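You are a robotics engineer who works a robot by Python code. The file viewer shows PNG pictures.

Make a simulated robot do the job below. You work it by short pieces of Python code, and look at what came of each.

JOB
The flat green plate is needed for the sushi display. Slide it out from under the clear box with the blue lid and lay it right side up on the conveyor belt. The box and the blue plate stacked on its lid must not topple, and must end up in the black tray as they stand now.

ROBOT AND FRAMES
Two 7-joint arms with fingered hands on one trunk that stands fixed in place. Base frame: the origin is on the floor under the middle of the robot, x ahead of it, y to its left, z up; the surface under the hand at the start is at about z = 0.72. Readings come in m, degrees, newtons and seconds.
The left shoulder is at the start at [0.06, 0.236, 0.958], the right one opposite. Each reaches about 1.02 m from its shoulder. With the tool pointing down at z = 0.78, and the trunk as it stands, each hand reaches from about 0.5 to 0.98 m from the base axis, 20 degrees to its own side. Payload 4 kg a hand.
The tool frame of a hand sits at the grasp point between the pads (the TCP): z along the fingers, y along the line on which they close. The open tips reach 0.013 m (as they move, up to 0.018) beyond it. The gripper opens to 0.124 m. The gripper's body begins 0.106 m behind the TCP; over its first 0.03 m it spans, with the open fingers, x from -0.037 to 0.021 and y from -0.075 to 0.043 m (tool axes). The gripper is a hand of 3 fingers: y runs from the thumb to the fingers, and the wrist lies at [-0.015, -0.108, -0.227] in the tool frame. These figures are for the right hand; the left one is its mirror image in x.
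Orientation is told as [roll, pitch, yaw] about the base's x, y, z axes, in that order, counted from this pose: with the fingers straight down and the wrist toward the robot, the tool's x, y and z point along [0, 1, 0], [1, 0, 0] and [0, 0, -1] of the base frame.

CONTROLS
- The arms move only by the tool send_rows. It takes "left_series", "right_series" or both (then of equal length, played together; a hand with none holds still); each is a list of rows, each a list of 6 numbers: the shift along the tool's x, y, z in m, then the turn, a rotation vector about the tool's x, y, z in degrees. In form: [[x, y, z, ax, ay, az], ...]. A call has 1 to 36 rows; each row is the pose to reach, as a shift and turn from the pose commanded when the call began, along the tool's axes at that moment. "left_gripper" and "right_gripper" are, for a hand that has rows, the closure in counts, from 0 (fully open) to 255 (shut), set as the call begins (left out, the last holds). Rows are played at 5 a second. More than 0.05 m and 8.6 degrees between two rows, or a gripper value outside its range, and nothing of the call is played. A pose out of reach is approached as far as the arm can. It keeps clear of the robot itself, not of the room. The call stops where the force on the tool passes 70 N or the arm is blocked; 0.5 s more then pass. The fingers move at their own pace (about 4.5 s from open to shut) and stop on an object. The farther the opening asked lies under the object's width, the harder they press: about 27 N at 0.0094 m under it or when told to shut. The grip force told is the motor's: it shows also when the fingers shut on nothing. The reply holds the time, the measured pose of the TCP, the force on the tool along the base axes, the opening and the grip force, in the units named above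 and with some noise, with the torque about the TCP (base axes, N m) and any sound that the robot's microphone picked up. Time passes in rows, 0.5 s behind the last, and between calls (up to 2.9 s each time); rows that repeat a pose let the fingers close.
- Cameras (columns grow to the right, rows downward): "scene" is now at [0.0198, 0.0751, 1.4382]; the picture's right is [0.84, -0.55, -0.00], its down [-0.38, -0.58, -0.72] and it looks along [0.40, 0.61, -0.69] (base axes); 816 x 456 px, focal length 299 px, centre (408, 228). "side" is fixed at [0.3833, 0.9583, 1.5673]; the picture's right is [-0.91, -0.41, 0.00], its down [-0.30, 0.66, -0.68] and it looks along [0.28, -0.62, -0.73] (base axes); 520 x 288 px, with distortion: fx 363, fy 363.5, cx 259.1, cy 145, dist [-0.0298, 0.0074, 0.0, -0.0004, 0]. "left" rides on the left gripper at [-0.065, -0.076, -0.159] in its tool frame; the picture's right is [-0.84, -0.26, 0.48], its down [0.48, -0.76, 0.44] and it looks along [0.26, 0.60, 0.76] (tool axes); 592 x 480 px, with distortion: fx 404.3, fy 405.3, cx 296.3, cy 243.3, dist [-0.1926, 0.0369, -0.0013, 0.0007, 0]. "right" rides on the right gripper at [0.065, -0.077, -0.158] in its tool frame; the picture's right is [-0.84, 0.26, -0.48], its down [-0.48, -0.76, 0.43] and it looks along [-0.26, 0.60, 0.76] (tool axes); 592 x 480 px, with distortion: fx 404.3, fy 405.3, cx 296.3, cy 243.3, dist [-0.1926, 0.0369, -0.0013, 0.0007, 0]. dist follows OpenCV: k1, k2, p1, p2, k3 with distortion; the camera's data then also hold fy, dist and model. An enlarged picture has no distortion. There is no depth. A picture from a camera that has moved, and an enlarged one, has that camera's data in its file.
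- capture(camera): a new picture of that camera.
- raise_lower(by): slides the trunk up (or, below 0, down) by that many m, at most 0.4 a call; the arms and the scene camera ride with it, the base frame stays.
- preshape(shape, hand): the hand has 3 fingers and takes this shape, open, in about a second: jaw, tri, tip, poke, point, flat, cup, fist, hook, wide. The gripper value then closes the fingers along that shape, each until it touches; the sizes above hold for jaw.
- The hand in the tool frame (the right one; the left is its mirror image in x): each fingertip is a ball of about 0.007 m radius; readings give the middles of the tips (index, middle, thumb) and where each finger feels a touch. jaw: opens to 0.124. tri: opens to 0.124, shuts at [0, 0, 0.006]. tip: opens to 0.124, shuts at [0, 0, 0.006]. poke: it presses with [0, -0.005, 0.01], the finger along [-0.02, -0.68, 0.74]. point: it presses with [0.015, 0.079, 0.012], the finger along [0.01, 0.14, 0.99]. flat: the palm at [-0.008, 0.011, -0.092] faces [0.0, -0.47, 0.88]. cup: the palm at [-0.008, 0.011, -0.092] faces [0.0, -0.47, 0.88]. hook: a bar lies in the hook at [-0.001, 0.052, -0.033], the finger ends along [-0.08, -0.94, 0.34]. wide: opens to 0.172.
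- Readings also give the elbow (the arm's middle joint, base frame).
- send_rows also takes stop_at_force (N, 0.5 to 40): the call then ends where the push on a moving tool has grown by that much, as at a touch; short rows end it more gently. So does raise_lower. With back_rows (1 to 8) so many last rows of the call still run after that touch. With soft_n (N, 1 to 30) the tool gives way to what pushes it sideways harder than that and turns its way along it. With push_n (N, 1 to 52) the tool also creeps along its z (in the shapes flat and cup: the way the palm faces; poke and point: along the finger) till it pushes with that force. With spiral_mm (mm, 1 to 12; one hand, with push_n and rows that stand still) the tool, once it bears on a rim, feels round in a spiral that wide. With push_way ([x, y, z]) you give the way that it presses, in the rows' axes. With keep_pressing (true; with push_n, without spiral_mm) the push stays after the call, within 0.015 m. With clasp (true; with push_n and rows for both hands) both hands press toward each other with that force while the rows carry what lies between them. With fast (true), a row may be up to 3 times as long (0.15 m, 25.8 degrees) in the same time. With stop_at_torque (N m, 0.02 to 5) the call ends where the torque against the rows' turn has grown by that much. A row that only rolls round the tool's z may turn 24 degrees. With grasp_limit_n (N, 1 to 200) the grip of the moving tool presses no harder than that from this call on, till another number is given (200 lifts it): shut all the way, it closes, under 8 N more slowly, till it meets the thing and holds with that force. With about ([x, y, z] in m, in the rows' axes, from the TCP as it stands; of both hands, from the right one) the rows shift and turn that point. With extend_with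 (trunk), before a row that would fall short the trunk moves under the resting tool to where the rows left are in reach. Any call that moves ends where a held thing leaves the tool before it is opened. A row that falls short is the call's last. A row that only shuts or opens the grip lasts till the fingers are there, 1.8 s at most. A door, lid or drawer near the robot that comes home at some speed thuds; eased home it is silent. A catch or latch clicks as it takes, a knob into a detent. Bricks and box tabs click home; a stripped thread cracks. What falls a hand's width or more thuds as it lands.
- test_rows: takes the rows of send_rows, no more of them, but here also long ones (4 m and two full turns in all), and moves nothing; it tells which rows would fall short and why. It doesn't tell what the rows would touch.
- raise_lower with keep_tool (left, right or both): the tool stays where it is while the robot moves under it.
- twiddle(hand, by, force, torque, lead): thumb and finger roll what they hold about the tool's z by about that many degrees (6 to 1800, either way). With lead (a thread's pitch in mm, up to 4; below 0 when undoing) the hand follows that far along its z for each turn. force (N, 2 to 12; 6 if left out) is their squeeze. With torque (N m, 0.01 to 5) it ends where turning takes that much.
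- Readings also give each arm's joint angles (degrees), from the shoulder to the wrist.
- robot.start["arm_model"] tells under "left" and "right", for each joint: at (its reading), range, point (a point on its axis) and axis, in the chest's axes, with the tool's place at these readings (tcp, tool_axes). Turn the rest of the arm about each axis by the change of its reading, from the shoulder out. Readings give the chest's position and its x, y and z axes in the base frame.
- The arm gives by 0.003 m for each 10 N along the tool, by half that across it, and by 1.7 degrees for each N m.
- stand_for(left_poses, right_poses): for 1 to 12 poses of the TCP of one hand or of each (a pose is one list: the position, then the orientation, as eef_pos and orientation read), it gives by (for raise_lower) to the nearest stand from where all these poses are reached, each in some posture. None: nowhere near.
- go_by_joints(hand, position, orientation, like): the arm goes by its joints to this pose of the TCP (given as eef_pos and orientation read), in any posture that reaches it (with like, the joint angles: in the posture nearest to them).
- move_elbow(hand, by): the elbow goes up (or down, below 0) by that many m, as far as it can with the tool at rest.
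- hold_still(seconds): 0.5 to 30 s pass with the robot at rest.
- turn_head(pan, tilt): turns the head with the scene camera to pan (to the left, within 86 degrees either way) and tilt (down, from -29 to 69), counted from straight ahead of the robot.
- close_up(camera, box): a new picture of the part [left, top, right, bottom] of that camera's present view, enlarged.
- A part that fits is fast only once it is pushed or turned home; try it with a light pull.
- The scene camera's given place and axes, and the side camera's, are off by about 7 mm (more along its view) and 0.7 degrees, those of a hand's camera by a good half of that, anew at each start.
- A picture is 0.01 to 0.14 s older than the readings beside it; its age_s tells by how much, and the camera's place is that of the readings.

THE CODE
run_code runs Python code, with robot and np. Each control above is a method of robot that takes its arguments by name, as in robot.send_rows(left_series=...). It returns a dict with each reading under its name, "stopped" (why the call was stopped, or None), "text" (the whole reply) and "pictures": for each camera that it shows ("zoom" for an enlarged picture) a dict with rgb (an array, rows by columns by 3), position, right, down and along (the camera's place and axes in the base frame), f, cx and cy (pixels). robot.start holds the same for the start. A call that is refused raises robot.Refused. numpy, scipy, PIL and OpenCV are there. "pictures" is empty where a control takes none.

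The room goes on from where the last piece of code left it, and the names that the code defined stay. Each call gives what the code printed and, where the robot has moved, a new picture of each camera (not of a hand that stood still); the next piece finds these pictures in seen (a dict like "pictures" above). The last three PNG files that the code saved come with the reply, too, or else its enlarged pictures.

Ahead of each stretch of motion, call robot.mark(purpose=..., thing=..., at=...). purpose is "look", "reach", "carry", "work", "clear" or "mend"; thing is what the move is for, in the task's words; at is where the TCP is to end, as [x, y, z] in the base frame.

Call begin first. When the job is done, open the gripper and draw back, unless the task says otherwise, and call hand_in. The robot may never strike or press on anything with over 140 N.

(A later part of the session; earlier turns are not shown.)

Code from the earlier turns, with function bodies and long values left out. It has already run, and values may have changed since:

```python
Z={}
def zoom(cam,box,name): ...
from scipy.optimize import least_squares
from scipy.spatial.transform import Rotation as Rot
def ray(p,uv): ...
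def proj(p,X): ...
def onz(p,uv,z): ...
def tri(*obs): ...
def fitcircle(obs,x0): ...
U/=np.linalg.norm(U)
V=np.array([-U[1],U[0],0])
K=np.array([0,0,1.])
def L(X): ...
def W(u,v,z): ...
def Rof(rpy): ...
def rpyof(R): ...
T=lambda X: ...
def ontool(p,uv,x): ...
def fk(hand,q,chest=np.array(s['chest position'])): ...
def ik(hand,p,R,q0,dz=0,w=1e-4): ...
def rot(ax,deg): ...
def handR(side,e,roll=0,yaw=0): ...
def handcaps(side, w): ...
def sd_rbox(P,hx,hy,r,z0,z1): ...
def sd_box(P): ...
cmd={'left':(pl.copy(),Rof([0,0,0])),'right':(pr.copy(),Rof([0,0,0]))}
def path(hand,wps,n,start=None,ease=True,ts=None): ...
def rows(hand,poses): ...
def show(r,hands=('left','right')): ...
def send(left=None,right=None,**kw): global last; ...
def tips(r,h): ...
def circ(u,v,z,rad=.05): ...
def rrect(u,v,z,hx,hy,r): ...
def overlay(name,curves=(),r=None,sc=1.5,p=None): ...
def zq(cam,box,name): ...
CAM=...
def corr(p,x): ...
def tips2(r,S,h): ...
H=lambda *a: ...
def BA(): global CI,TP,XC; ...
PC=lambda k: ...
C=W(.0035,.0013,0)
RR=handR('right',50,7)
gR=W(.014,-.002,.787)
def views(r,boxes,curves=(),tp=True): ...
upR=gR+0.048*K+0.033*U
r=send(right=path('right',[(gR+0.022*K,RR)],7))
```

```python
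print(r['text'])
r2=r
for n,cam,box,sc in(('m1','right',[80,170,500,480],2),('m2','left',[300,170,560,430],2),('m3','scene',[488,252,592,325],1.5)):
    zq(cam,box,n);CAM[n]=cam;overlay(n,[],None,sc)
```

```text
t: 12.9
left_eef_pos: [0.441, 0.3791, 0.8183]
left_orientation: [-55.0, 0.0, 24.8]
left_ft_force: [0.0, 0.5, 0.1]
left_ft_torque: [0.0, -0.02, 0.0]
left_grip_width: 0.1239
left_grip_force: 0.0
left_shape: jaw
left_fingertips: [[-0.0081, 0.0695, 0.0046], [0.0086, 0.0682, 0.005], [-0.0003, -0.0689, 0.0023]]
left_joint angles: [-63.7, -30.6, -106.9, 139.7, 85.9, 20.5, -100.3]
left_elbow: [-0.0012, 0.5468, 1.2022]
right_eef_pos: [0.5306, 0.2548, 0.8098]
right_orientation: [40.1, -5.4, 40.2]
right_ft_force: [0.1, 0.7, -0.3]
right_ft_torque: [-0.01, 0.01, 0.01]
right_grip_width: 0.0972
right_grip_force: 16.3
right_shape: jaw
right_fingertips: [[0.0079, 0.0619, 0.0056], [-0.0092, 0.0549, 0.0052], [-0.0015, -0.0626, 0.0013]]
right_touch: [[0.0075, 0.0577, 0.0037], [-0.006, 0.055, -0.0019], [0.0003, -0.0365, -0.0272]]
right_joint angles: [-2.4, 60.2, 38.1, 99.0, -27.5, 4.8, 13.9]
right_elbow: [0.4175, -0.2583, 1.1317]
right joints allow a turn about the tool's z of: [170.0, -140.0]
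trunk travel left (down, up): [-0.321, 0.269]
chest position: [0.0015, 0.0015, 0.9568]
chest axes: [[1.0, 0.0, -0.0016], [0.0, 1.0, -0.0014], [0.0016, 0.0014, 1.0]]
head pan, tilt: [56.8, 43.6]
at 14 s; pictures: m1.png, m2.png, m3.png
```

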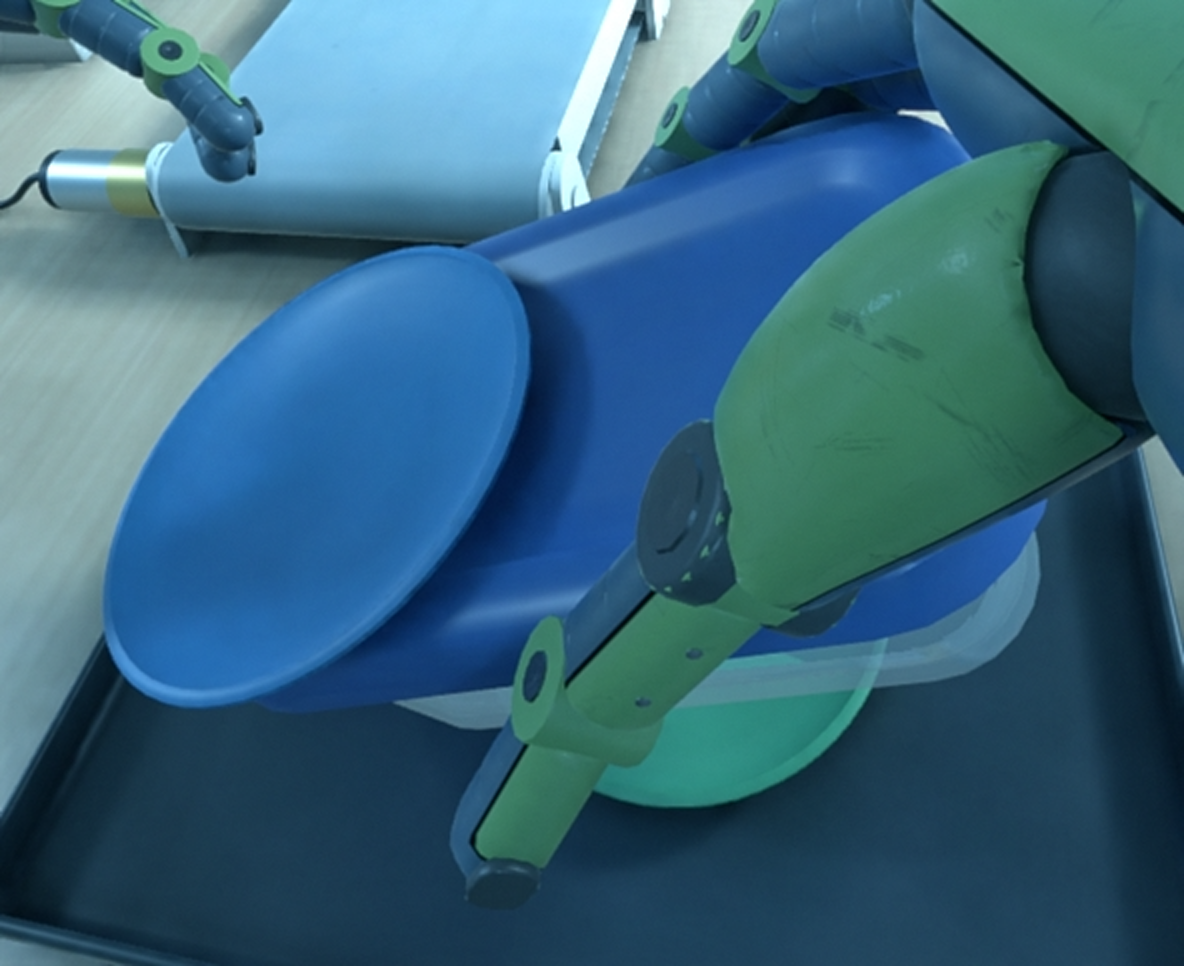

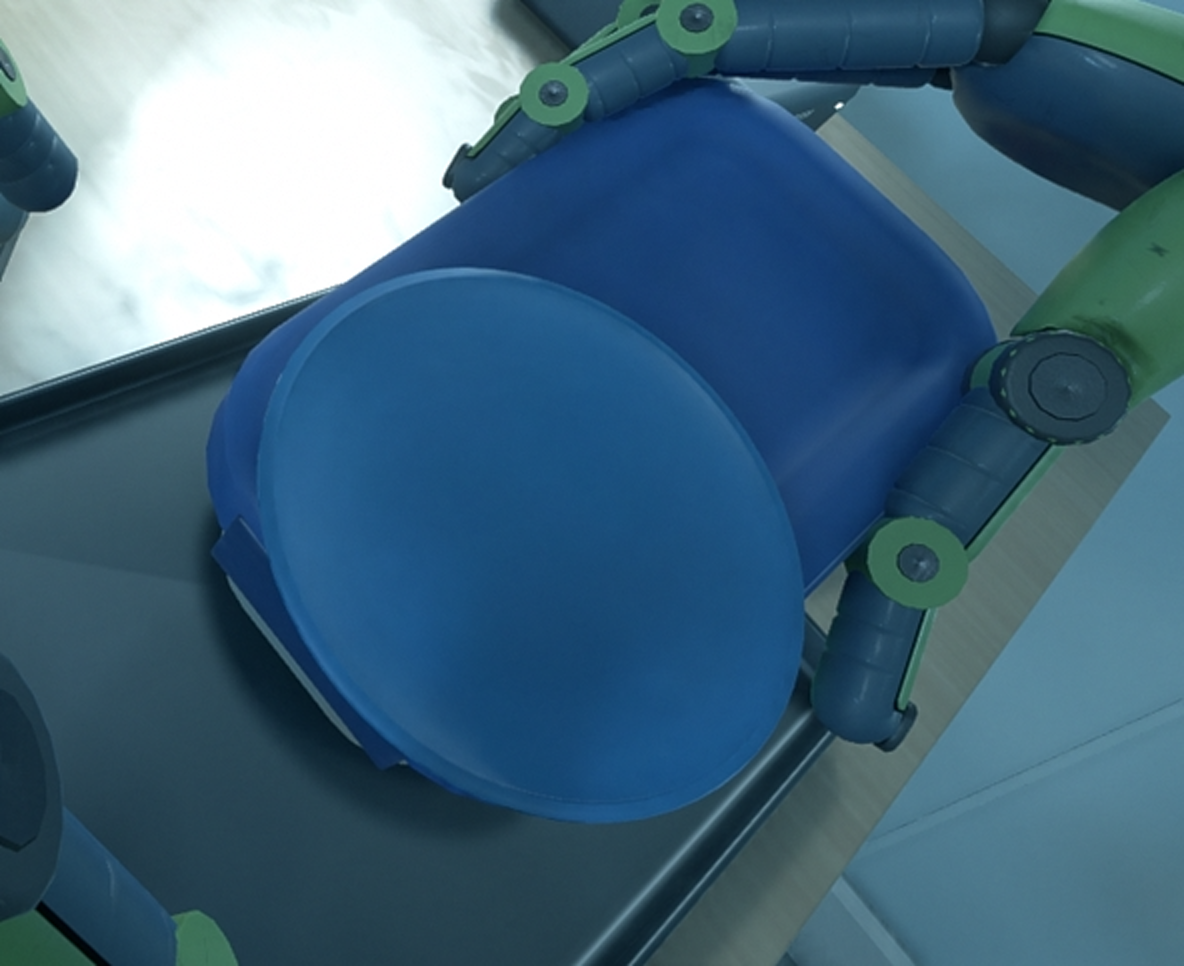

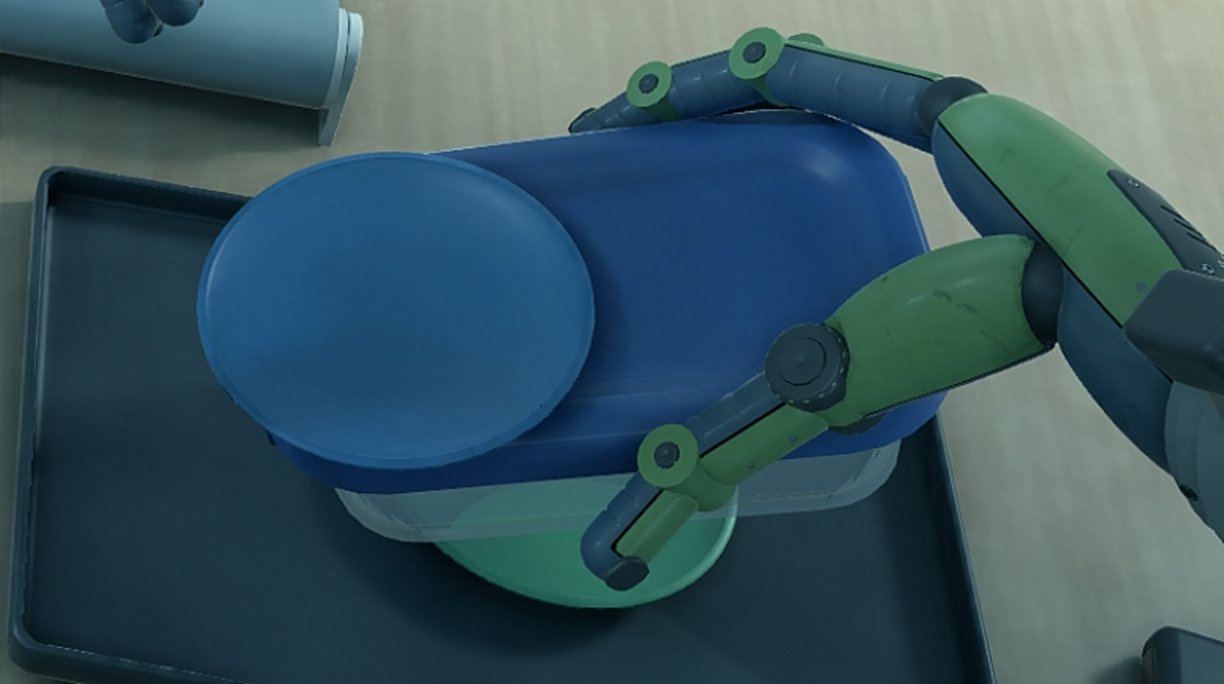

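```python
from scipy.spatial import ConvexHull
M=np.c_[U,V,K]
def rr(z,hx,hy,r,u=0):
    o=[]
    for k,(sx,sy) in enumerate([(1,1),(-1,1),(-1,-1),(1,-1)]):
        for t in np.linspace(0,np.pi/2,7)+k*np.pi/2:o.append([u+sx*(hx-r)+r*np.cos(t),sy*(hy-r)+r*np.sin(t),z])
    return np.array(o)
def shape(g):
    hx,hy,r,z1,z2,bx,by,br,tx,ty,du=g
    lid=np.r_[rr(z1,hx,hy,r,du),rr(z2-.004,hx,hy,r,du),rr(z2,hx-.006,hy-.006,r-.006,du)]
    body=np.r_[rr(0,bx-.003,by-.003,br-.003,du),rr(.004,bx,by,br,du),rr(z1,tx,ty,br+.003,du)]
    return {'lid':lid,'body':body}
def place(P,x): return C+(Rot.from_rotvec(x[3:]).apply(P)+x[:3])@M.T
def silres(sh,x,obs):
    o=[]
    for k,sc,part,pts in obs:
        p=PC(k);X=place(sh[part],x);h=ConvexHull(proj(p,X)).equations;d=(X.mean(0)-p['position'])@p['along']
        o+=list((np.array(pts)/sc@h[:,:2].T+h[:,2]).max(1)/p['f']*d)
    return o
obs0=[('s3',2,'lid',[(258,505),(268,470),(305,418),(380,385),(580,322),(630,338),(720,420),(815,520),(832,570),(820,600),(700,705),(620,785),(550,830),(490,822)]),
('s4',2,'lid',[(202,680),(215,625),(300,480),(340,425),(400,375),(470,360),(850,376),(920,380),(980,410),(275,780),(430,805),(680,840),(215,732)]),
('a2',1,'lid',[(152,90),(175,58),(215,50),(540,101),(600,122),(637,160),(666,290),(650,335),(600,361),(400,332),(200,287),(160,255)]),
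('c2',1,'lid',[(108,335),(137,240),(190,90),(225,52),(280,39),(400,40),(450,57),(472,90),(433,250),(400,380),(360,425),(125,382)]),
('b2',1,'lid',[(152,70),(160,45),(185,31),(240,18),(275,27),(375,170),(372,200),(240,230),(190,150)]),
('s3',2,'body',[(221,630),(232,590),(240,695),(320,805),(350,835),(395,846),(460,824)]),
('a2',1,'body',[(150,285),(165,318),(195,339),(300,360),(480,392),(535,397),(565,378)]),
('b2',1,'body',[(168,135),(200,193),(238,255),(265,267),(325,250)])]
g0=np.array([.083,.049,.025,.053,.069,.069,.035,.015,.076,.042,0]);xb0=np.array([0,0,.7368,0,0,0])
f=least_squares(lambda g:np.r_[silres(shape(g),xb0,obs0),.1*(g-g0)],g0);G=f.x;SH=shape(G);print('shape',G,f.fun.std())
def fitbox(obs,x0):
    f=least_squares(lambda x:silres(SH,x,obs),x0,x_scale=[.01]*3+[.1]*3,loss='soft_l1',f_scale=.001);x=f.x
    B=L(place(SH['body'],x));print('box',x[:3],np.degrees(x[3:]),'rms',f.fun.std(),'lowest',B[B[:,2].argmin()],'up',Rot.from_rotvec(x[3:]).apply(K));return x
def fitdisc(obs,x0,rad=.0503,name=''):
    def res(x):
        n=M@np.array([x[3],x[4],1]);n/=np.linalg.norm(n);c=W(*x[:3]);o=[]
        for k,sc,pts in obs:
            p=PC(k)
            for uv in pts:
                a,d=ray(p,np.array(uv)/sc);X=a+d*((c-a)@n)/(d@n);o.append(np.linalg.norm(X-c)-rad)
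        return o+[.002*x[3],.002*x[4]]
    f=least_squares(res,x0);print(name,f.x[:3],'tilt',np.degrees(np.arctan(f.x[3:])),'rms',np.std(f.fun));return f.x
obs=[('m1',2,'lid',[(480,241),(620,191),(830,118),(890,112),(940,130),(1045,510),(1000,580),(930,625),(850,641),(740,656),(480,690),(300,711),(262,706)]),
('m1',2,'body',[(400,705),(460,726),(500,728),(700,703),(940,682),(1000,655),(1037,590)]),
('m2',2,'lid',[(207,470),(225,400),(275,330),(400,245),(600,120),(720,78),(770,100),(880,195),(970,290),(830,572)]),('m2',2,'body',[(230,585),(290,670),(355,742)]),
('m3',1.5,'lid',[(450,152),(650,124),(790,110),(860,128),(905,180),(928,245),(940,405),(900,438),(800,458),(500,483),(370,492),(305,470)]),
('m3',1.5,'body',[(350,520),(400,541),(550,530),(800,510),(870,497),(898,455)]),
('v129_2',1.8,'lid',[(385,38),(440,27),(480,42),(555,170),(410,385),(440,408),(375,305)]),('v129_2',1.8,'body',[(345,275),(400,390),(435,415)])]
xb=fitbox(obs,xb0+[0,0,.02,0,-.3,0])
bl=fitdisc([('m1',2,[(105,600),(135,490),(220,365),(330,278),(430,246),(500,270),(530,350),(500,470),(420,590),(320,675),(210,707),(130,680)]),
('m2',2,[(258,490),(285,365),(360,292),(455,267),(590,300),(710,390),(785,510),(805,620),(770,740),(690,805),(600,822),(470,797),(360,720),(285,605)]),
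('m3',1.5,[(198,310),(225,230),(300,170),(390,152),(500,178),(570,240),(594,310),(560,400),(480,455),(400,468),(300,445),(225,385)]),
('v129_2',1.8,[(418,270),(445,210),(520,182),(600,205),(648,300),(625,365),(550,402),(470,380),(430,330)])],[-.04,0,.81,0,0],name='blue')
gr=fitdisc([('m1',2,[(600,795),(690,807),(780,783),(850,725),(886,645)]),('m3',1.5,[(440,550),(520,592),(600,607),(680,590),(730,540),(738,500)]),('v129_2',1.8,[(333,248),(308,300),(330,352),(390,389)])],[0,0,.736,0,0],name='green')
Rb=Rot.from_rotvec(xb[3:])
print('blue in box',Rb.inv().apply(bl[:3]-xb[:3]))
def touches(r,h): return L(np.array(r[h+'_eef_pos'])+np.array([t for t in r[h+'_touch'] if t is not None])@Rof(r[h+'_orientation']).T)
print('touch',touches(r2,'right'),'in box',Rb.inv().apply(touches(r2,'right')-xb[:3]))
print('tips in box',Rb.inv().apply(L(tips(r2,'right'))-xb[:3]))
```

```text
shape [0.085  0.0486 0.0294 0.0508 0.0698 0.0728 0.0369 0.0215 0.0776 0.0418
 0.0003] 0.0006532072973519641
box [0.025  0.0087 0.7576] [  2.1374 -21.8241   5.1169] rms 0.0006843490153290156 lowest [-0.0377 -0.0122  0.7314] up [-0.3695 -0.0531  0.9277]
blue [-0.0451 -0.0065  0.8118] tilt [-19.2217  -2.854 ] rms 0.0007618774681462104
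green [0.0184 0.0091 0.7369] tilt [-2.3856  1.0474] rms 0.0003042878173104591
blue in box [-0.0459 -0.0075  0.077 ]
touch [[ 0.0102  0.0528  0.8172]
 [ 0.0239  0.0494  0.8126]
 [ 0.0281 -0.0445  0.8273]] in box [[ 0.012   0.0464  0.0584]
 [ 0.0227  0.0417  0.0492]
 [ 0.0246 -0.0518  0.0663]]
tips in box [[ 0.0109  0.0509  0.0579]
 [ 0.018   0.0426  0.043 ]
 [-0.004  -0.0729  0.0509]]
at 14 s; pictures: none, as the robot has not moved
```

```python
def boxmove(xb,tp,trv,n):
    # hand poses that take the box from pose xb to position tp, rotvec trv (local frame)
    p0,Q=cmd['right'];R0_=Rot.from_rotvec(xb[3:]);dv=(Rot.from_rotvec(trv)*R0_.inv()).as_rotvec();o=[]
    for t in (1-np.cos(np.pi*np.arange(1,n+1)/n))/2:
        D=Rot.from_rotvec(M@dv*t).as_matrix();c0=W(*xb[:3]);c=c0+(W(*tp)-c0)*t
        o.append((c+D@(p0-c0),D@Q))
    return o
ps=boxmove(xb,[.018,.006,.748],[0,0,np.radians(3)],16)
print(robot.test_rows(right_series=rows('right',ps))['text'])
robot.mark(purpose='mend',thing='clear box with the blue lid: level it again',at=list(map(float,ps[-1][0])))
r=send(right=ps);r3=r
views(r,[('right',[60,170,500,480],2),('left',[300,170,560,430],2),('scene',[488,252,592,325],1.5)],[],False)
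```

```text
every row is in reach
right fingertips at the last pose, as now bent (base frame): [[0.587, 0.291, 0.806], [0.586, 0.281, 0.791], [0.491, 0.212, 0.8]]
t 17.4 stopped None
left L [-0.1376  0.0186  0.8182] cmd [-0.1385  0.0187  0.815 ] rpy [-55.0, 0.0, 24.8] [-55.    0.   24.6]
    {'ft_force': [0.8, 0.5, -0.8], 'ft_torque': [-0.01, -0.04, 0.0], 'grip_width': 0.1239, 'grip_force': 0.0, 'shape': 'jaw', 'fingertips': [[-0.0081, 0.0695, 0.0046], [0.0086, 0.0682, 0.005], [-0.0003, -0.0689, 0.0023]], 'joint angles': [-63.7, -30.6, -106.9, 139.7, 85.8, 20.5, -100.2], 'elbow': [0.0002, 0.5443, 1.2003]}
right L [ 0.0266 -0.0034  0.8008] cmd [ 0.0265 -0.0022  0.8003] rpy [61.5, -0.3, 37.1] [61.6 -0.3 36.9]
    {'ft_force': [0.1, -0.3, -0.9], 'ft_torque': [0.0, -0.04, 0.0], 'grip_width': 0.0935, 'grip_force': 15.9, 'shape': 'jaw', 'fingertips': [[0.0067, 0.0565, 0.0055], [-0.0094, 0.0501, 0.0039], [0.0004, -0.0528, 0.0069]], 'touch': [[0.0065, 0.052, 0.004], [-0.0071, 0.0486, -0.001], [0.0029, -0.0478, 0.0023]], 'joint angles': [14.2, 77.0, 54.5, 95.0, -24.9, 11.9, 9.1], 'elbow': [0.4519, -0.3184, 0.9969], "joints allow a turn about the tool's z of": [150.0, -120.0]}
{'trunk travel left (down, up)': [-0.321, 0.269], 'chest position': [0.0016, 0.0014, 0.9568], 'head pan, tilt': [56.8, 43.6]}
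v174_0 right 2
v174_1 left 2
v174_2 scene 1.5
at 18 s; pictures: scene, right, side, v174_0.png, v174_1.png, v174_2.png
```

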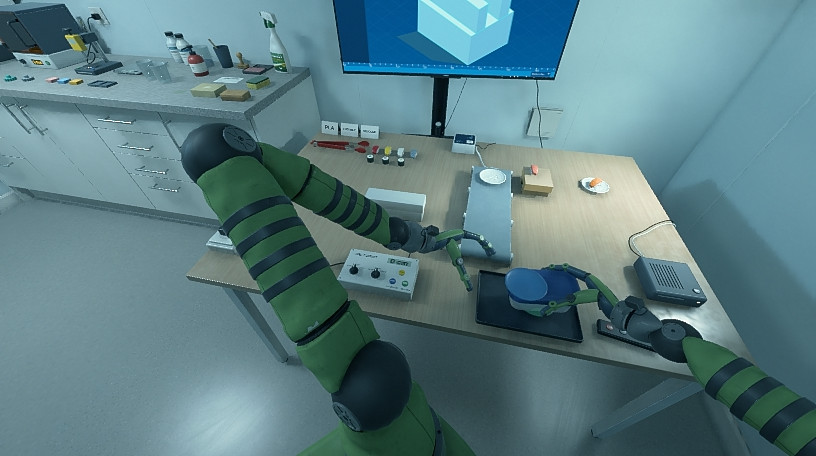

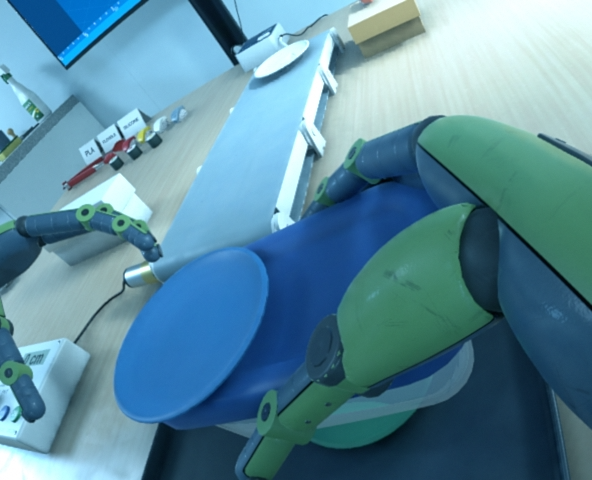

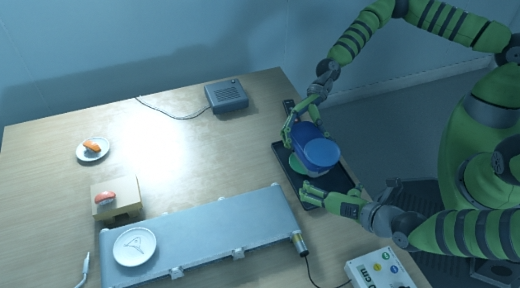

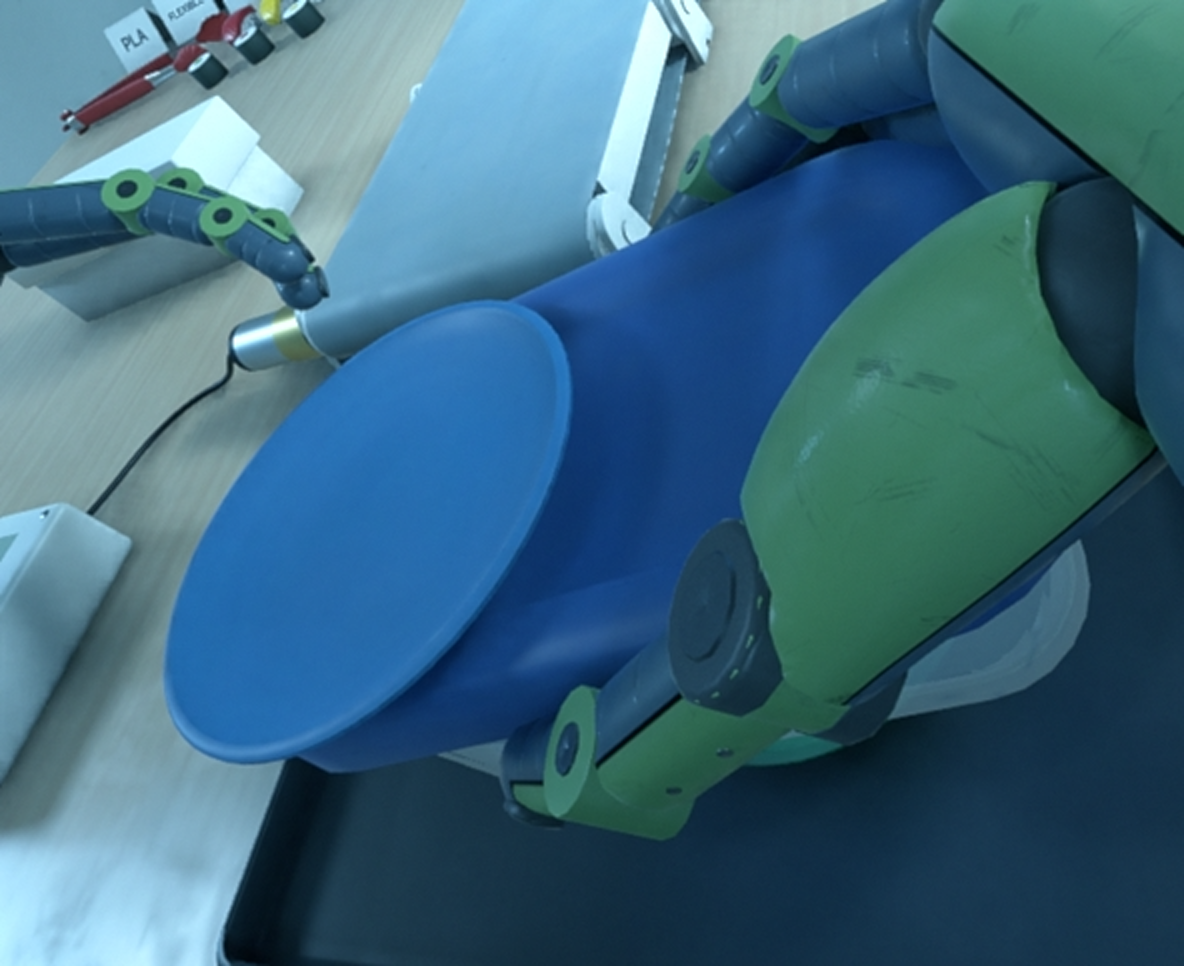

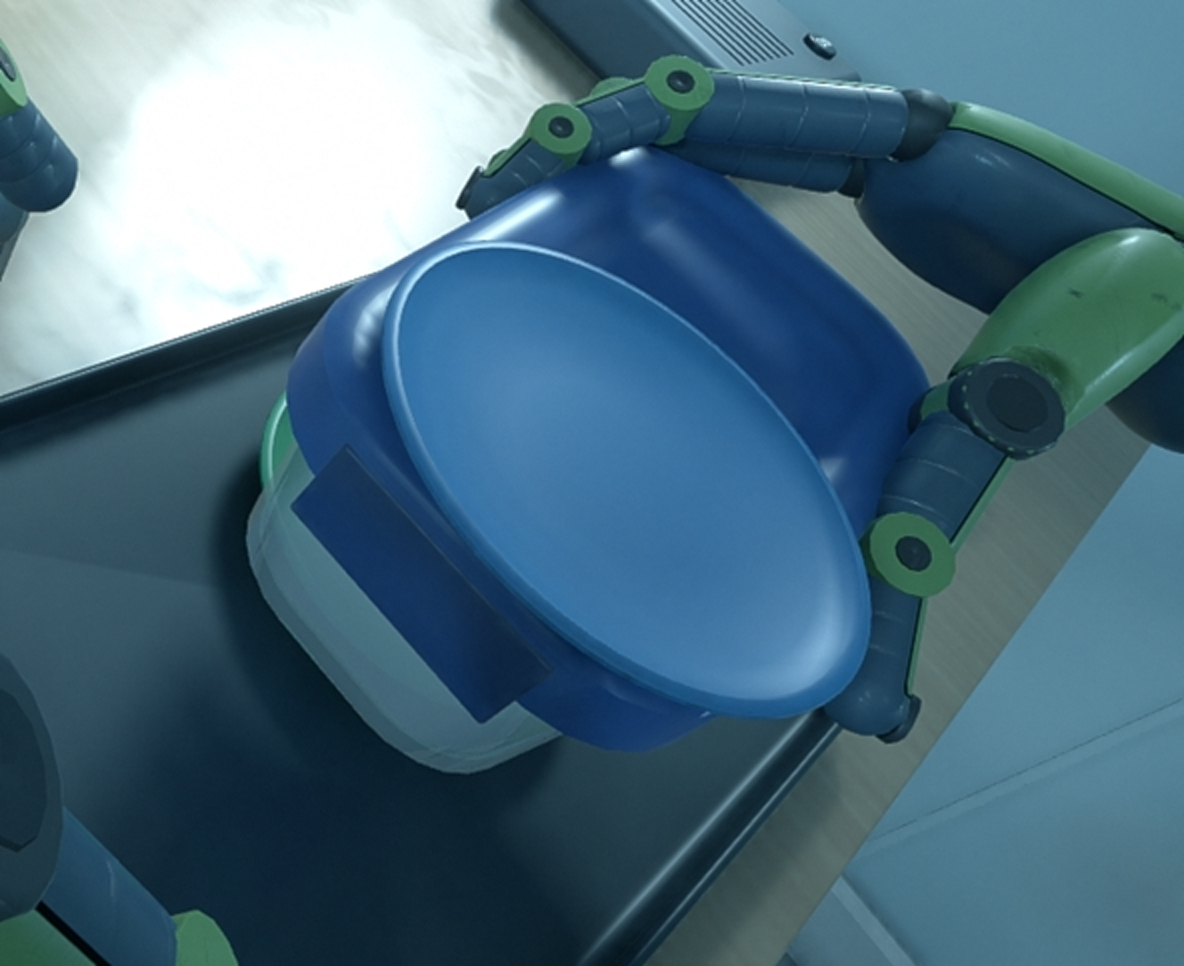

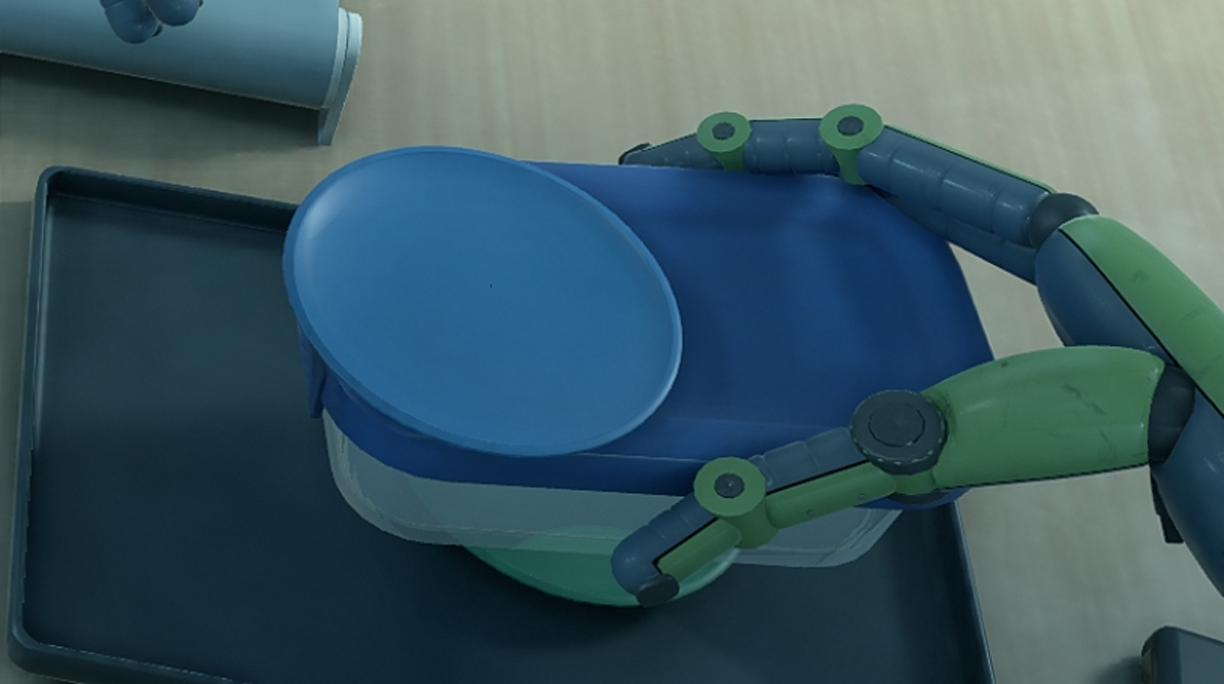

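```python
obs=[('v174_1',2,'lid',[(288,395),(305,335),(345,292),(430,243),(560,175),(640,146),(690,158),(800,243),(890,325),(925,375),(700,725),(630,751),(570,735),(300,450)]),
('v174_1',2,'body',[(247,540),(265,600),(330,680),(410,755),(465,772),(550,742)]),
('v174_2',1.5,'lid',[(540,161),(700,168),(830,175),(900,195),(955,255),(990,350),(960,492),(900,508),(650,493),(430,478),(360,452)]),
('v174_2',1.5,'body',[(330,470),(360,518),(410,541),(560,551),(820,567),(870,548)])]
xb=fitbox(obs,xb0+[.018,0,.01,0,0,0])
xbr=fitbox([('v174_0',2,'lid',[(520,296),(640,238),(800,160),(870,140),(930,148),(335,772),(420,757),(495,741),(305,760)]),('v174_0',2,'body',[(445,757),(495,776),(900,718),(1020,690),(1075,645),(1090,590)])],xb)
bl=fitdisc([('v174_1',2,[(383,345),(410,275),(490,241),(600,267),(720,350),(820,465),(870,590),(850,685),(770,719),(660,695),(540,625),(450,525),(400,430)]),
('v174_2',1.5,[(283,260),(320,185),(420,146),(540,168),(640,240),(682,335),(645,420),(545,456),(430,432),(330,360)])],[-.03,0,.82,0,0],name='blue')
gr=fitdisc([('v174_1',2,[(284,393),(263,430),(260,470)]),('v174_2',1.5,[(465,548),(530,587),(600,604),(700,590),(738,555)]),('v174_0',2,[(760,767),(830,752)])],[0.02,0,.736,0,0],name='green')
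Rb=Rot.from_rotvec(xb[3:]);print('blue in box',Rb.inv().apply(bl[:3]-xb[:3]))
print('touch',touches(r3,'right'),'in box',Rb.inv().apply(touches(r3,'right')-xb[:3]))
views(r3,[('side',[275,112,355,192],2)],[],False)
```

```text
box [0.0241 0.0047 0.7483] [-1.112  -3.5978  6.157 ] rms 0.0004736022370844552 lowest [-0.0464  0.0173  0.7436] up [-0.0637  0.016   0.9978]
box [ 0.0244 -0.0034  0.7498] [-1.503  -4.3005  6.457 ] rms 0.0005382593059817933 lowest [-0.046   0.0089  0.7441] up [-0.0763  0.0219  0.9968]
blue [-0.0245 -0.0062  0.8224] tilt [-2.4951  1.1965] rms 0.0005111768667359171
green [0.0245 0.0131 0.7342] tilt [-0.6244  0.2461] rms 0.0002256369091022908
blue in box [-0.0448 -0.0073  0.0768]
touch [[ 0.0268  0.049   0.8049]
 [ 0.0372  0.0442  0.7953]
 [ 0.0169 -0.0504  0.802 ]] in box [[ 0.011   0.0424  0.0569]
 [ 0.0201  0.0368  0.0466]
 [-0.0097 -0.0552  0.0531]]
v174_0 side 2
at 18 s; pictures: v174_0.png
```

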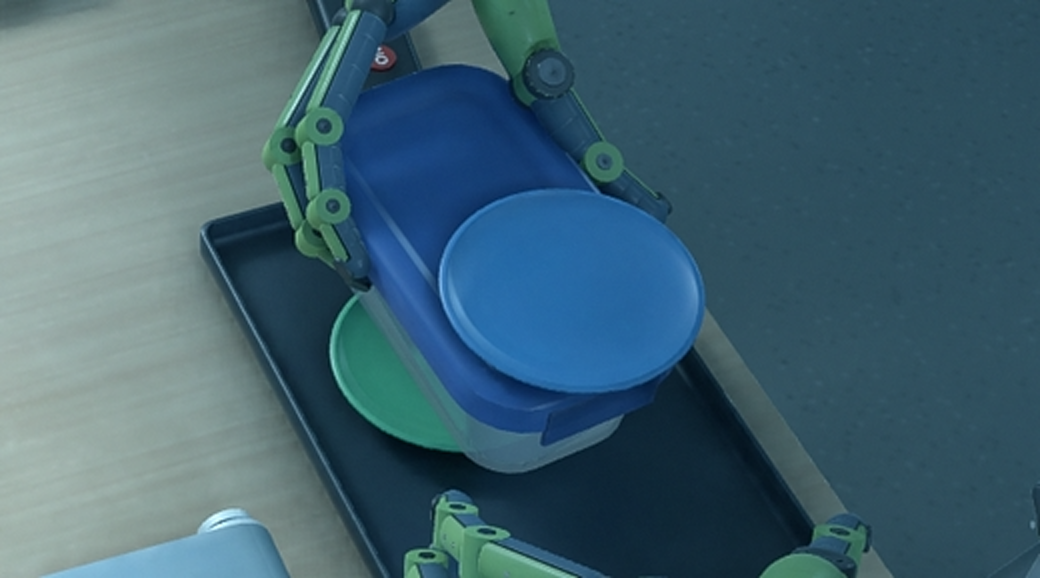

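```python
xm=(xb+xbr)/2
ps=boxmove(xm,[.039,.013,.7372],[0,np.radians(.5),np.radians(1)],8)
robot.mark(purpose='mend',thing='clear box with the blue lid: set it down to grip anew',at=list(map(float,ps[-1][0])))
r=send(right=ps)
F=np.array(r['right_ft_force'])
p=robot.close_up(camera='scene',box=[488,252,592,325])['pictures']['zoom'];Z['n1']=p;CAM['n1']='scene'
p=robot.close_up(camera='left',box=[300,170,560,430])['pictures']['zoom'];Z['n2']=p;CAM['n2']='left'
def boxcurves(x):
    o=[]
    for part in('lid','body'):
        X=place(SH[part],x);n=len(X)//3
        for i in((0,1) if part=='lid' else (1,)):o.append(np.r_[X[i*n:(i+1)*n],X[i*n:i*n+1]])
    return o
xt=np.array([.039,.013,.7368,0,0,np.radians(1)])
overlay('n1',boxcurves(xt)+[circ(*gr[:3])],None,1.5,p=PC('n1'));overlay('n2',boxcurves(xt)+[circ(*gr[:3])],None,2,p=PC('n2'))
```

```text
t 19.9 stopped None
left L [-0.1376  0.0186  0.8182] cmd [-0.1385  0.0187  0.815 ] rpy [-55.0, 0.0, 24.8] [-55.    0.   24.6]
    {'ft_force': [0.6, 0.0, -0.9], 'ft_torque': [0.02, -0.02, 0.0], 'grip_width': 0.1239, 'grip_force': 0.0, 'shape': 'jaw', 'fingertips': [[-0.0081, 0.0695, 0.0046], [0.0086, 0.0682, 0.005], [-0.0003, -0.0689, 0.0023]], 'joint angles': [-63.7, -30.6, -107.0, 139.7, 85.8, 20.5, -100.2], 'elbow': [0.0002, 0.5443, 1.2003]}
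right L [0.0438 0.0073 0.7878] cmd [0.0449 0.0087 0.7881] rpy [66.2, -0.6, 31.4] [66.2 -0.7 31.5]
    {'ft_force': [0.3, -0.5, -1.9], 'ft_torque': [0.01, -0.02, 0.01], 'grip_width': 0.0978, 'grip_force': 16.0, 'shape': 'jaw', 'fingertips': [[0.0091, 0.0646, 0.0042], [-0.0096, 0.0576, 0.0042], [0.0001, -0.0614, 0.0005]], 'touch': [[0.0093, 0.0628, -0.0041], [-0.0089, 0.072, -0.033], [0.0036, -0.0276, -0.0437]], 'joint angles': [17.8, 81.0, 55.7, 95.1, -24.5, 7.2, 8.3], 'elbow': [0.4487, -0.3343, 0.963], "joints allow a turn about the tool's z of": [160.0, -130.0]}
{'trunk travel left (down, up)': [-0.321, 0.269], 'chest position': [0.0016, 0.0013, 0.9568], 'head pan, tilt': [56.8, 43.6]}
at 21 s; pictures: scene, right, side, n1.png, n2.png
```

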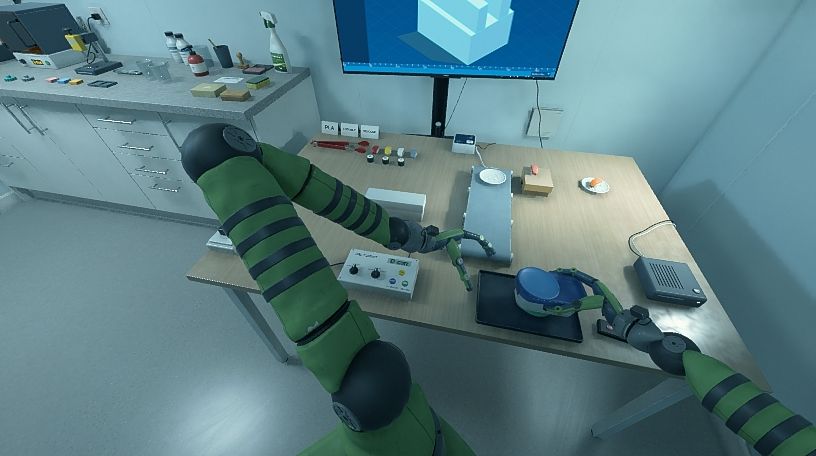

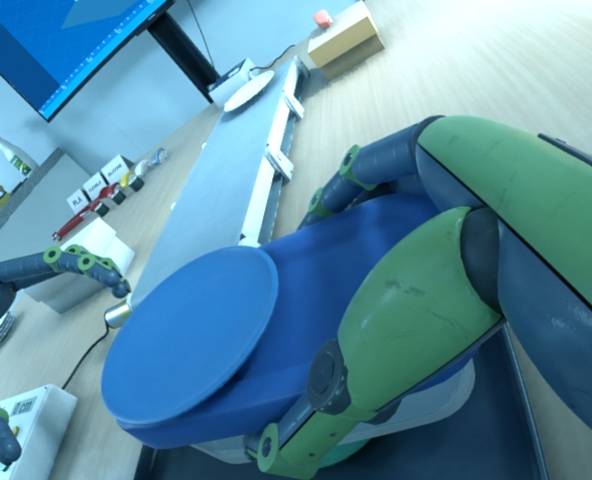

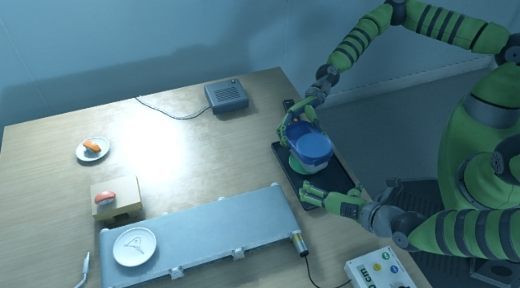

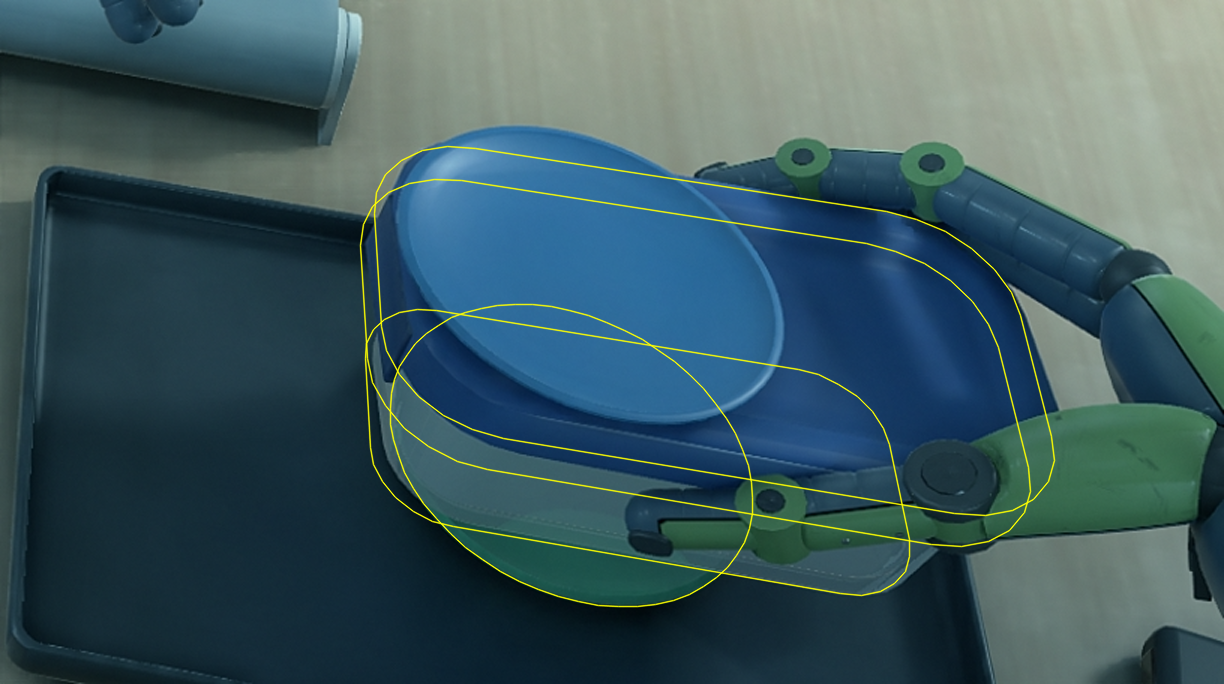

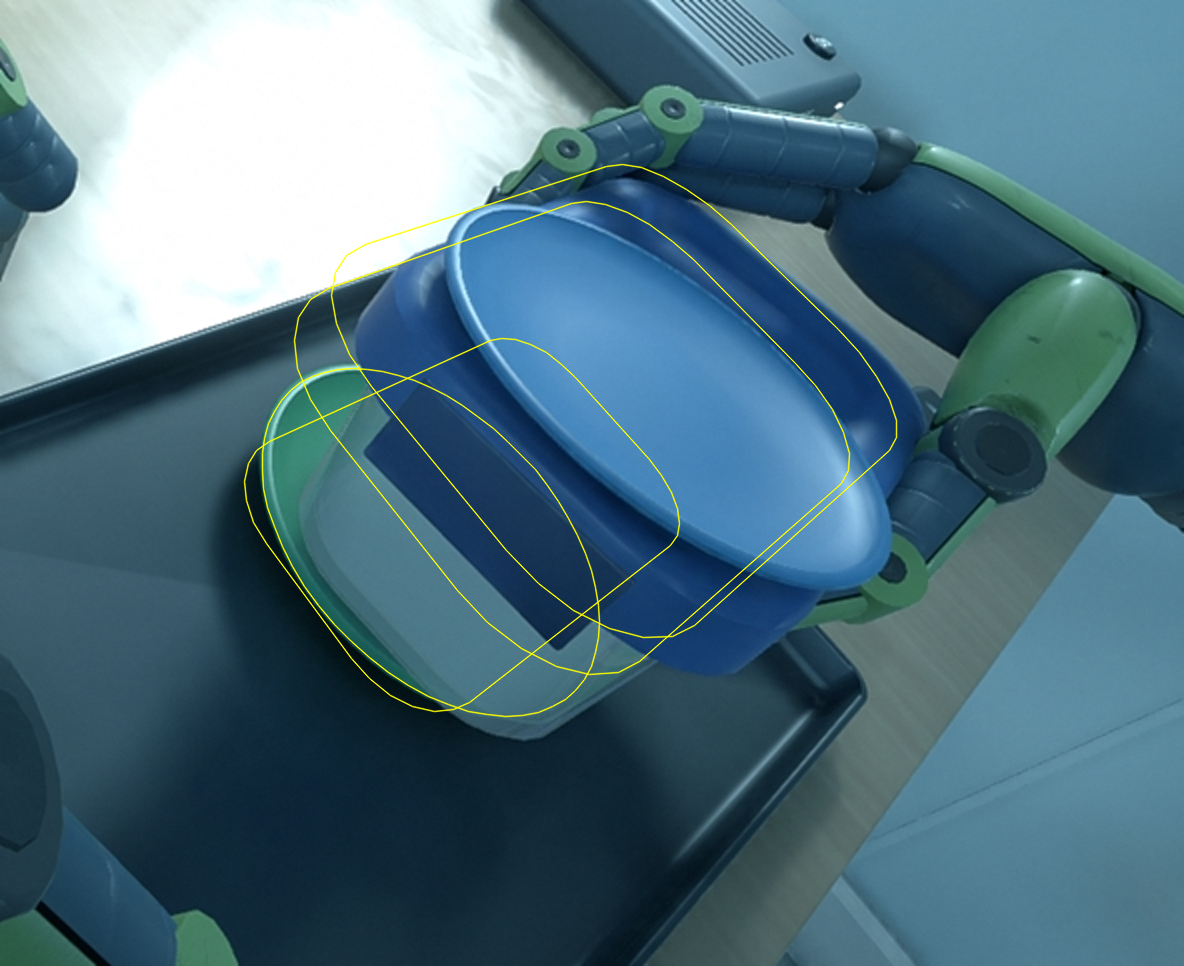

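```python
r4=r
obs=[('n2',2,'lid',[(356,340),(375,295),(405,260),(440,244),(580,189),(625,177),(680,190),(780,265),(880,352),(920,405),(910,460),(790,632),(720,675),(670,668),(368,390)]),
('n2',2,'body',[(300,520),(330,447),(315,575),(400,668),(470,724),(530,741),(600,700)]),
('n1',1.5,'lid',[(720,180),(880,208),(960,232),(1015,295),(1055,400),(720,487),(560,466),(470,445),(415,405)]),
('n1',1.5,'body',[(380,440),(410,495),(465,527),(600,550),(800,586),(870,596),(915,572)])]
xb=fitbox(obs,xt)
bl=fitdisc([('n2',2,[(445,255),(465,217),(510,204),(600,228),(720,300),(830,410),(888,510),(880,572),(830,591),(740,573),(620,505),(520,410),(460,320)]),
('n1',1.5,[(396,210),(430,150),(520,125),(630,147),(730,215),(783,325),(755,395),(670,424),(560,400),(440,310)])],[-.0,0,.82,0,0],name='blue')
gr=fitdisc([('n2',2,[(355,365),(290,388),(261,460),(285,555),(350,648),(405,684)]),('n1',1.5,[(465,548),(530,587),(600,604),(700,590)])],[0.02,0,.736,0,0],name='green')
Rb=Rot.from_rotvec(xb[3:]);print('blue in box',Rb.inv().apply(bl[:3]-xb[:3]))
print('touch',touches(r4,'right'),'in box',Rb.inv().apply(touches(r4,'right')-xb[:3]))
```

```text
box [0.0353 0.0027 0.7462] [-4.5462  4.6585  6.2498] rms 0.0015340526239967969 lowest [0.0962 0.0378 0.7386] up [0.0767 0.0834 0.9936]
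blue [0.0025 0.0049 0.8235] tilt [3.8109 4.4627] rms 0.002431202059720029
green [0.0252 0.0131 0.7346] tilt [-2.1108 -0.0786] rms 0.0003280460444603615
blue in box [-0.0389  0.      0.0745]
touch [[ 0.0582  0.0684  0.7986]
 [ 0.0932  0.0696  0.7937]
 [ 0.075  -0.0285  0.8084]] in box [[ 0.0251  0.0586  0.0593]
 [ 0.0603  0.0563  0.0572]
 [ 0.0306 -0.0401  0.0623]]
at 21 s; pictures: none, as the robot has not moved
```

```python
xm=xb.copy();xm[1]=.008
ps=boxmove(xm,[.037,.013,.7385],np.radians([-1.5,1.5,5]),4)
robot.mark(purpose='mend',thing='clear box with the blue lid: set it down to grip anew',at=list(map(float,ps[-1][0])))
r=send(right=ps)
r=send(right=[cmd['right']],right_gripper=0);r5=r
views(r,[('right',[60,170,500,480],2),('left',[300,170,560,430],2),('scene',[488,252,592,325],1.5)],[],False)
```

```text
t 22.1 stopped None
left L [-0.1376  0.0186  0.8182] cmd [-0.1385  0.0187  0.815 ] rpy [-55.0, 0.0, 24.8] [-55.    0.   24.6]
    {'ft_force': [-0.9, -0.4, -0.4], 'ft_torque': [0.02, -0.03, 0.01], 'grip_width': 0.1239, 'grip_force': 0.1, 'shape': 'jaw', 'fingertips': [[-0.0081, 0.0695, 0.0046], [0.0086, 0.0682, 0.005], [-0.0003, -0.0689, 0.0023]], 'joint angles': [-63.7, -30.6, -107.0, 139.7, 85.8, 20.5, -100.2], 'elbow': [0.0002, 0.5443, 1.2003]}
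right L [0.0437 0.0088 0.7815] cmd [0.0443 0.0112 0.7808] rpy [63.7, -4.2, 30.3] [64.  -4.5 30.4]
    {'ft_force': [-0.5, -0.5, -0.8], 'ft_torque': [-0.02, 0.02, 0.02], 'grip_width': 0.0974, 'grip_force': 15.9, 'shape': 'jaw', 'fingertips': [[0.0097, 0.0628, 0.004], [-0.0096, 0.0576, 0.0042], [0.0008, -0.0613, 0.001]], 'touch': [[0.0089, 0.0615, -0.0038], [-0.0089, 0.0719, -0.0351], [0.0042, -0.0294, -0.0408]], 'joint angles': [17.7, 80.7, 54.6, 96.8, -26.3, 2.8, 6.4], 'elbow': [0.4488, -0.334, 0.9673], "joints allow a turn about the tool's z of": [170.0, -140.0]}
{'trunk travel left (down, up)': [-0.321, 0.269], 'chest position': [0.0015, 0.0013, 0.9568], 'head pan, tilt': [56.8, 43.6]}
t 23.6 stopped None
left L [-0.1376  0.0186  0.8183] cmd [-0.1385  0.0187  0.815 ] rpy [-55.0, 0.0, 24.8] [-55.    0.   24.6]
    {'ft_force': [-0.3, -1.2, 0.6], 'mean force': [-0.11, 0.09, -0.23], 'ft_torque': [0.01, 0.01, 0.01], 'grip_width': 0.1239, 'grip_force': 0.1, 'shape': 'jaw', 'fingertips': [[-0.0081, 0.0695, 0.0046], [0.0086, 0.0682, 0.005], [-0.0003, -0.0689, 0.0023]], 'joint angles': [-63.7, -30.6, -107.0, 139.7, 85.8, 20.5, -100.2], 'elbow': [0.0002, 0.5443, 1.2003]}
right L [0.0438 0.0089 0.7817] cmd [0.0443 0.0112 0.7808] rpy [63.7, -4.2, 30.2] [64.  -4.5 30.4]
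    {'ft_force': [0.0, -0.7, 0.2], 'mean force': [-0.06, -0.06, 0.5], 'ft_torque': [-0.01, -0.02, 0.03], 'grip_width': 0.1085, 'grip_force': 0.0, 'shape': 'jaw', 'fingertips': [[0.0078, 0.0699, 0.0047], [-0.0093, 0.0691, 0.0036], [-0.0002, -0.0702, 0.0014]], 'touch': [None, None, [-0.0006, -0.0297, -0.056]], 'joint angles': [17.7, 80.7, 54.7, 96.7, -26.3, 2.9, 6.5], 'elbow': [0.4488, -0.334, 0.9673], "joints allow a turn about the tool's z of": [170.0, -140.0]}
{'trunk travel left (down, up)': [-0.321, 0.269], 'chest position': [0.0016, 0.0013, 0.9568], 'head pan, tilt': [56.8, 43.6]}
v236_0 right 2
v236_1 left 2
v236_2 scene 1.5
at 24 s; pictures: scene, right, side, v236_0.png, v236_1.png, v236_2.png
```

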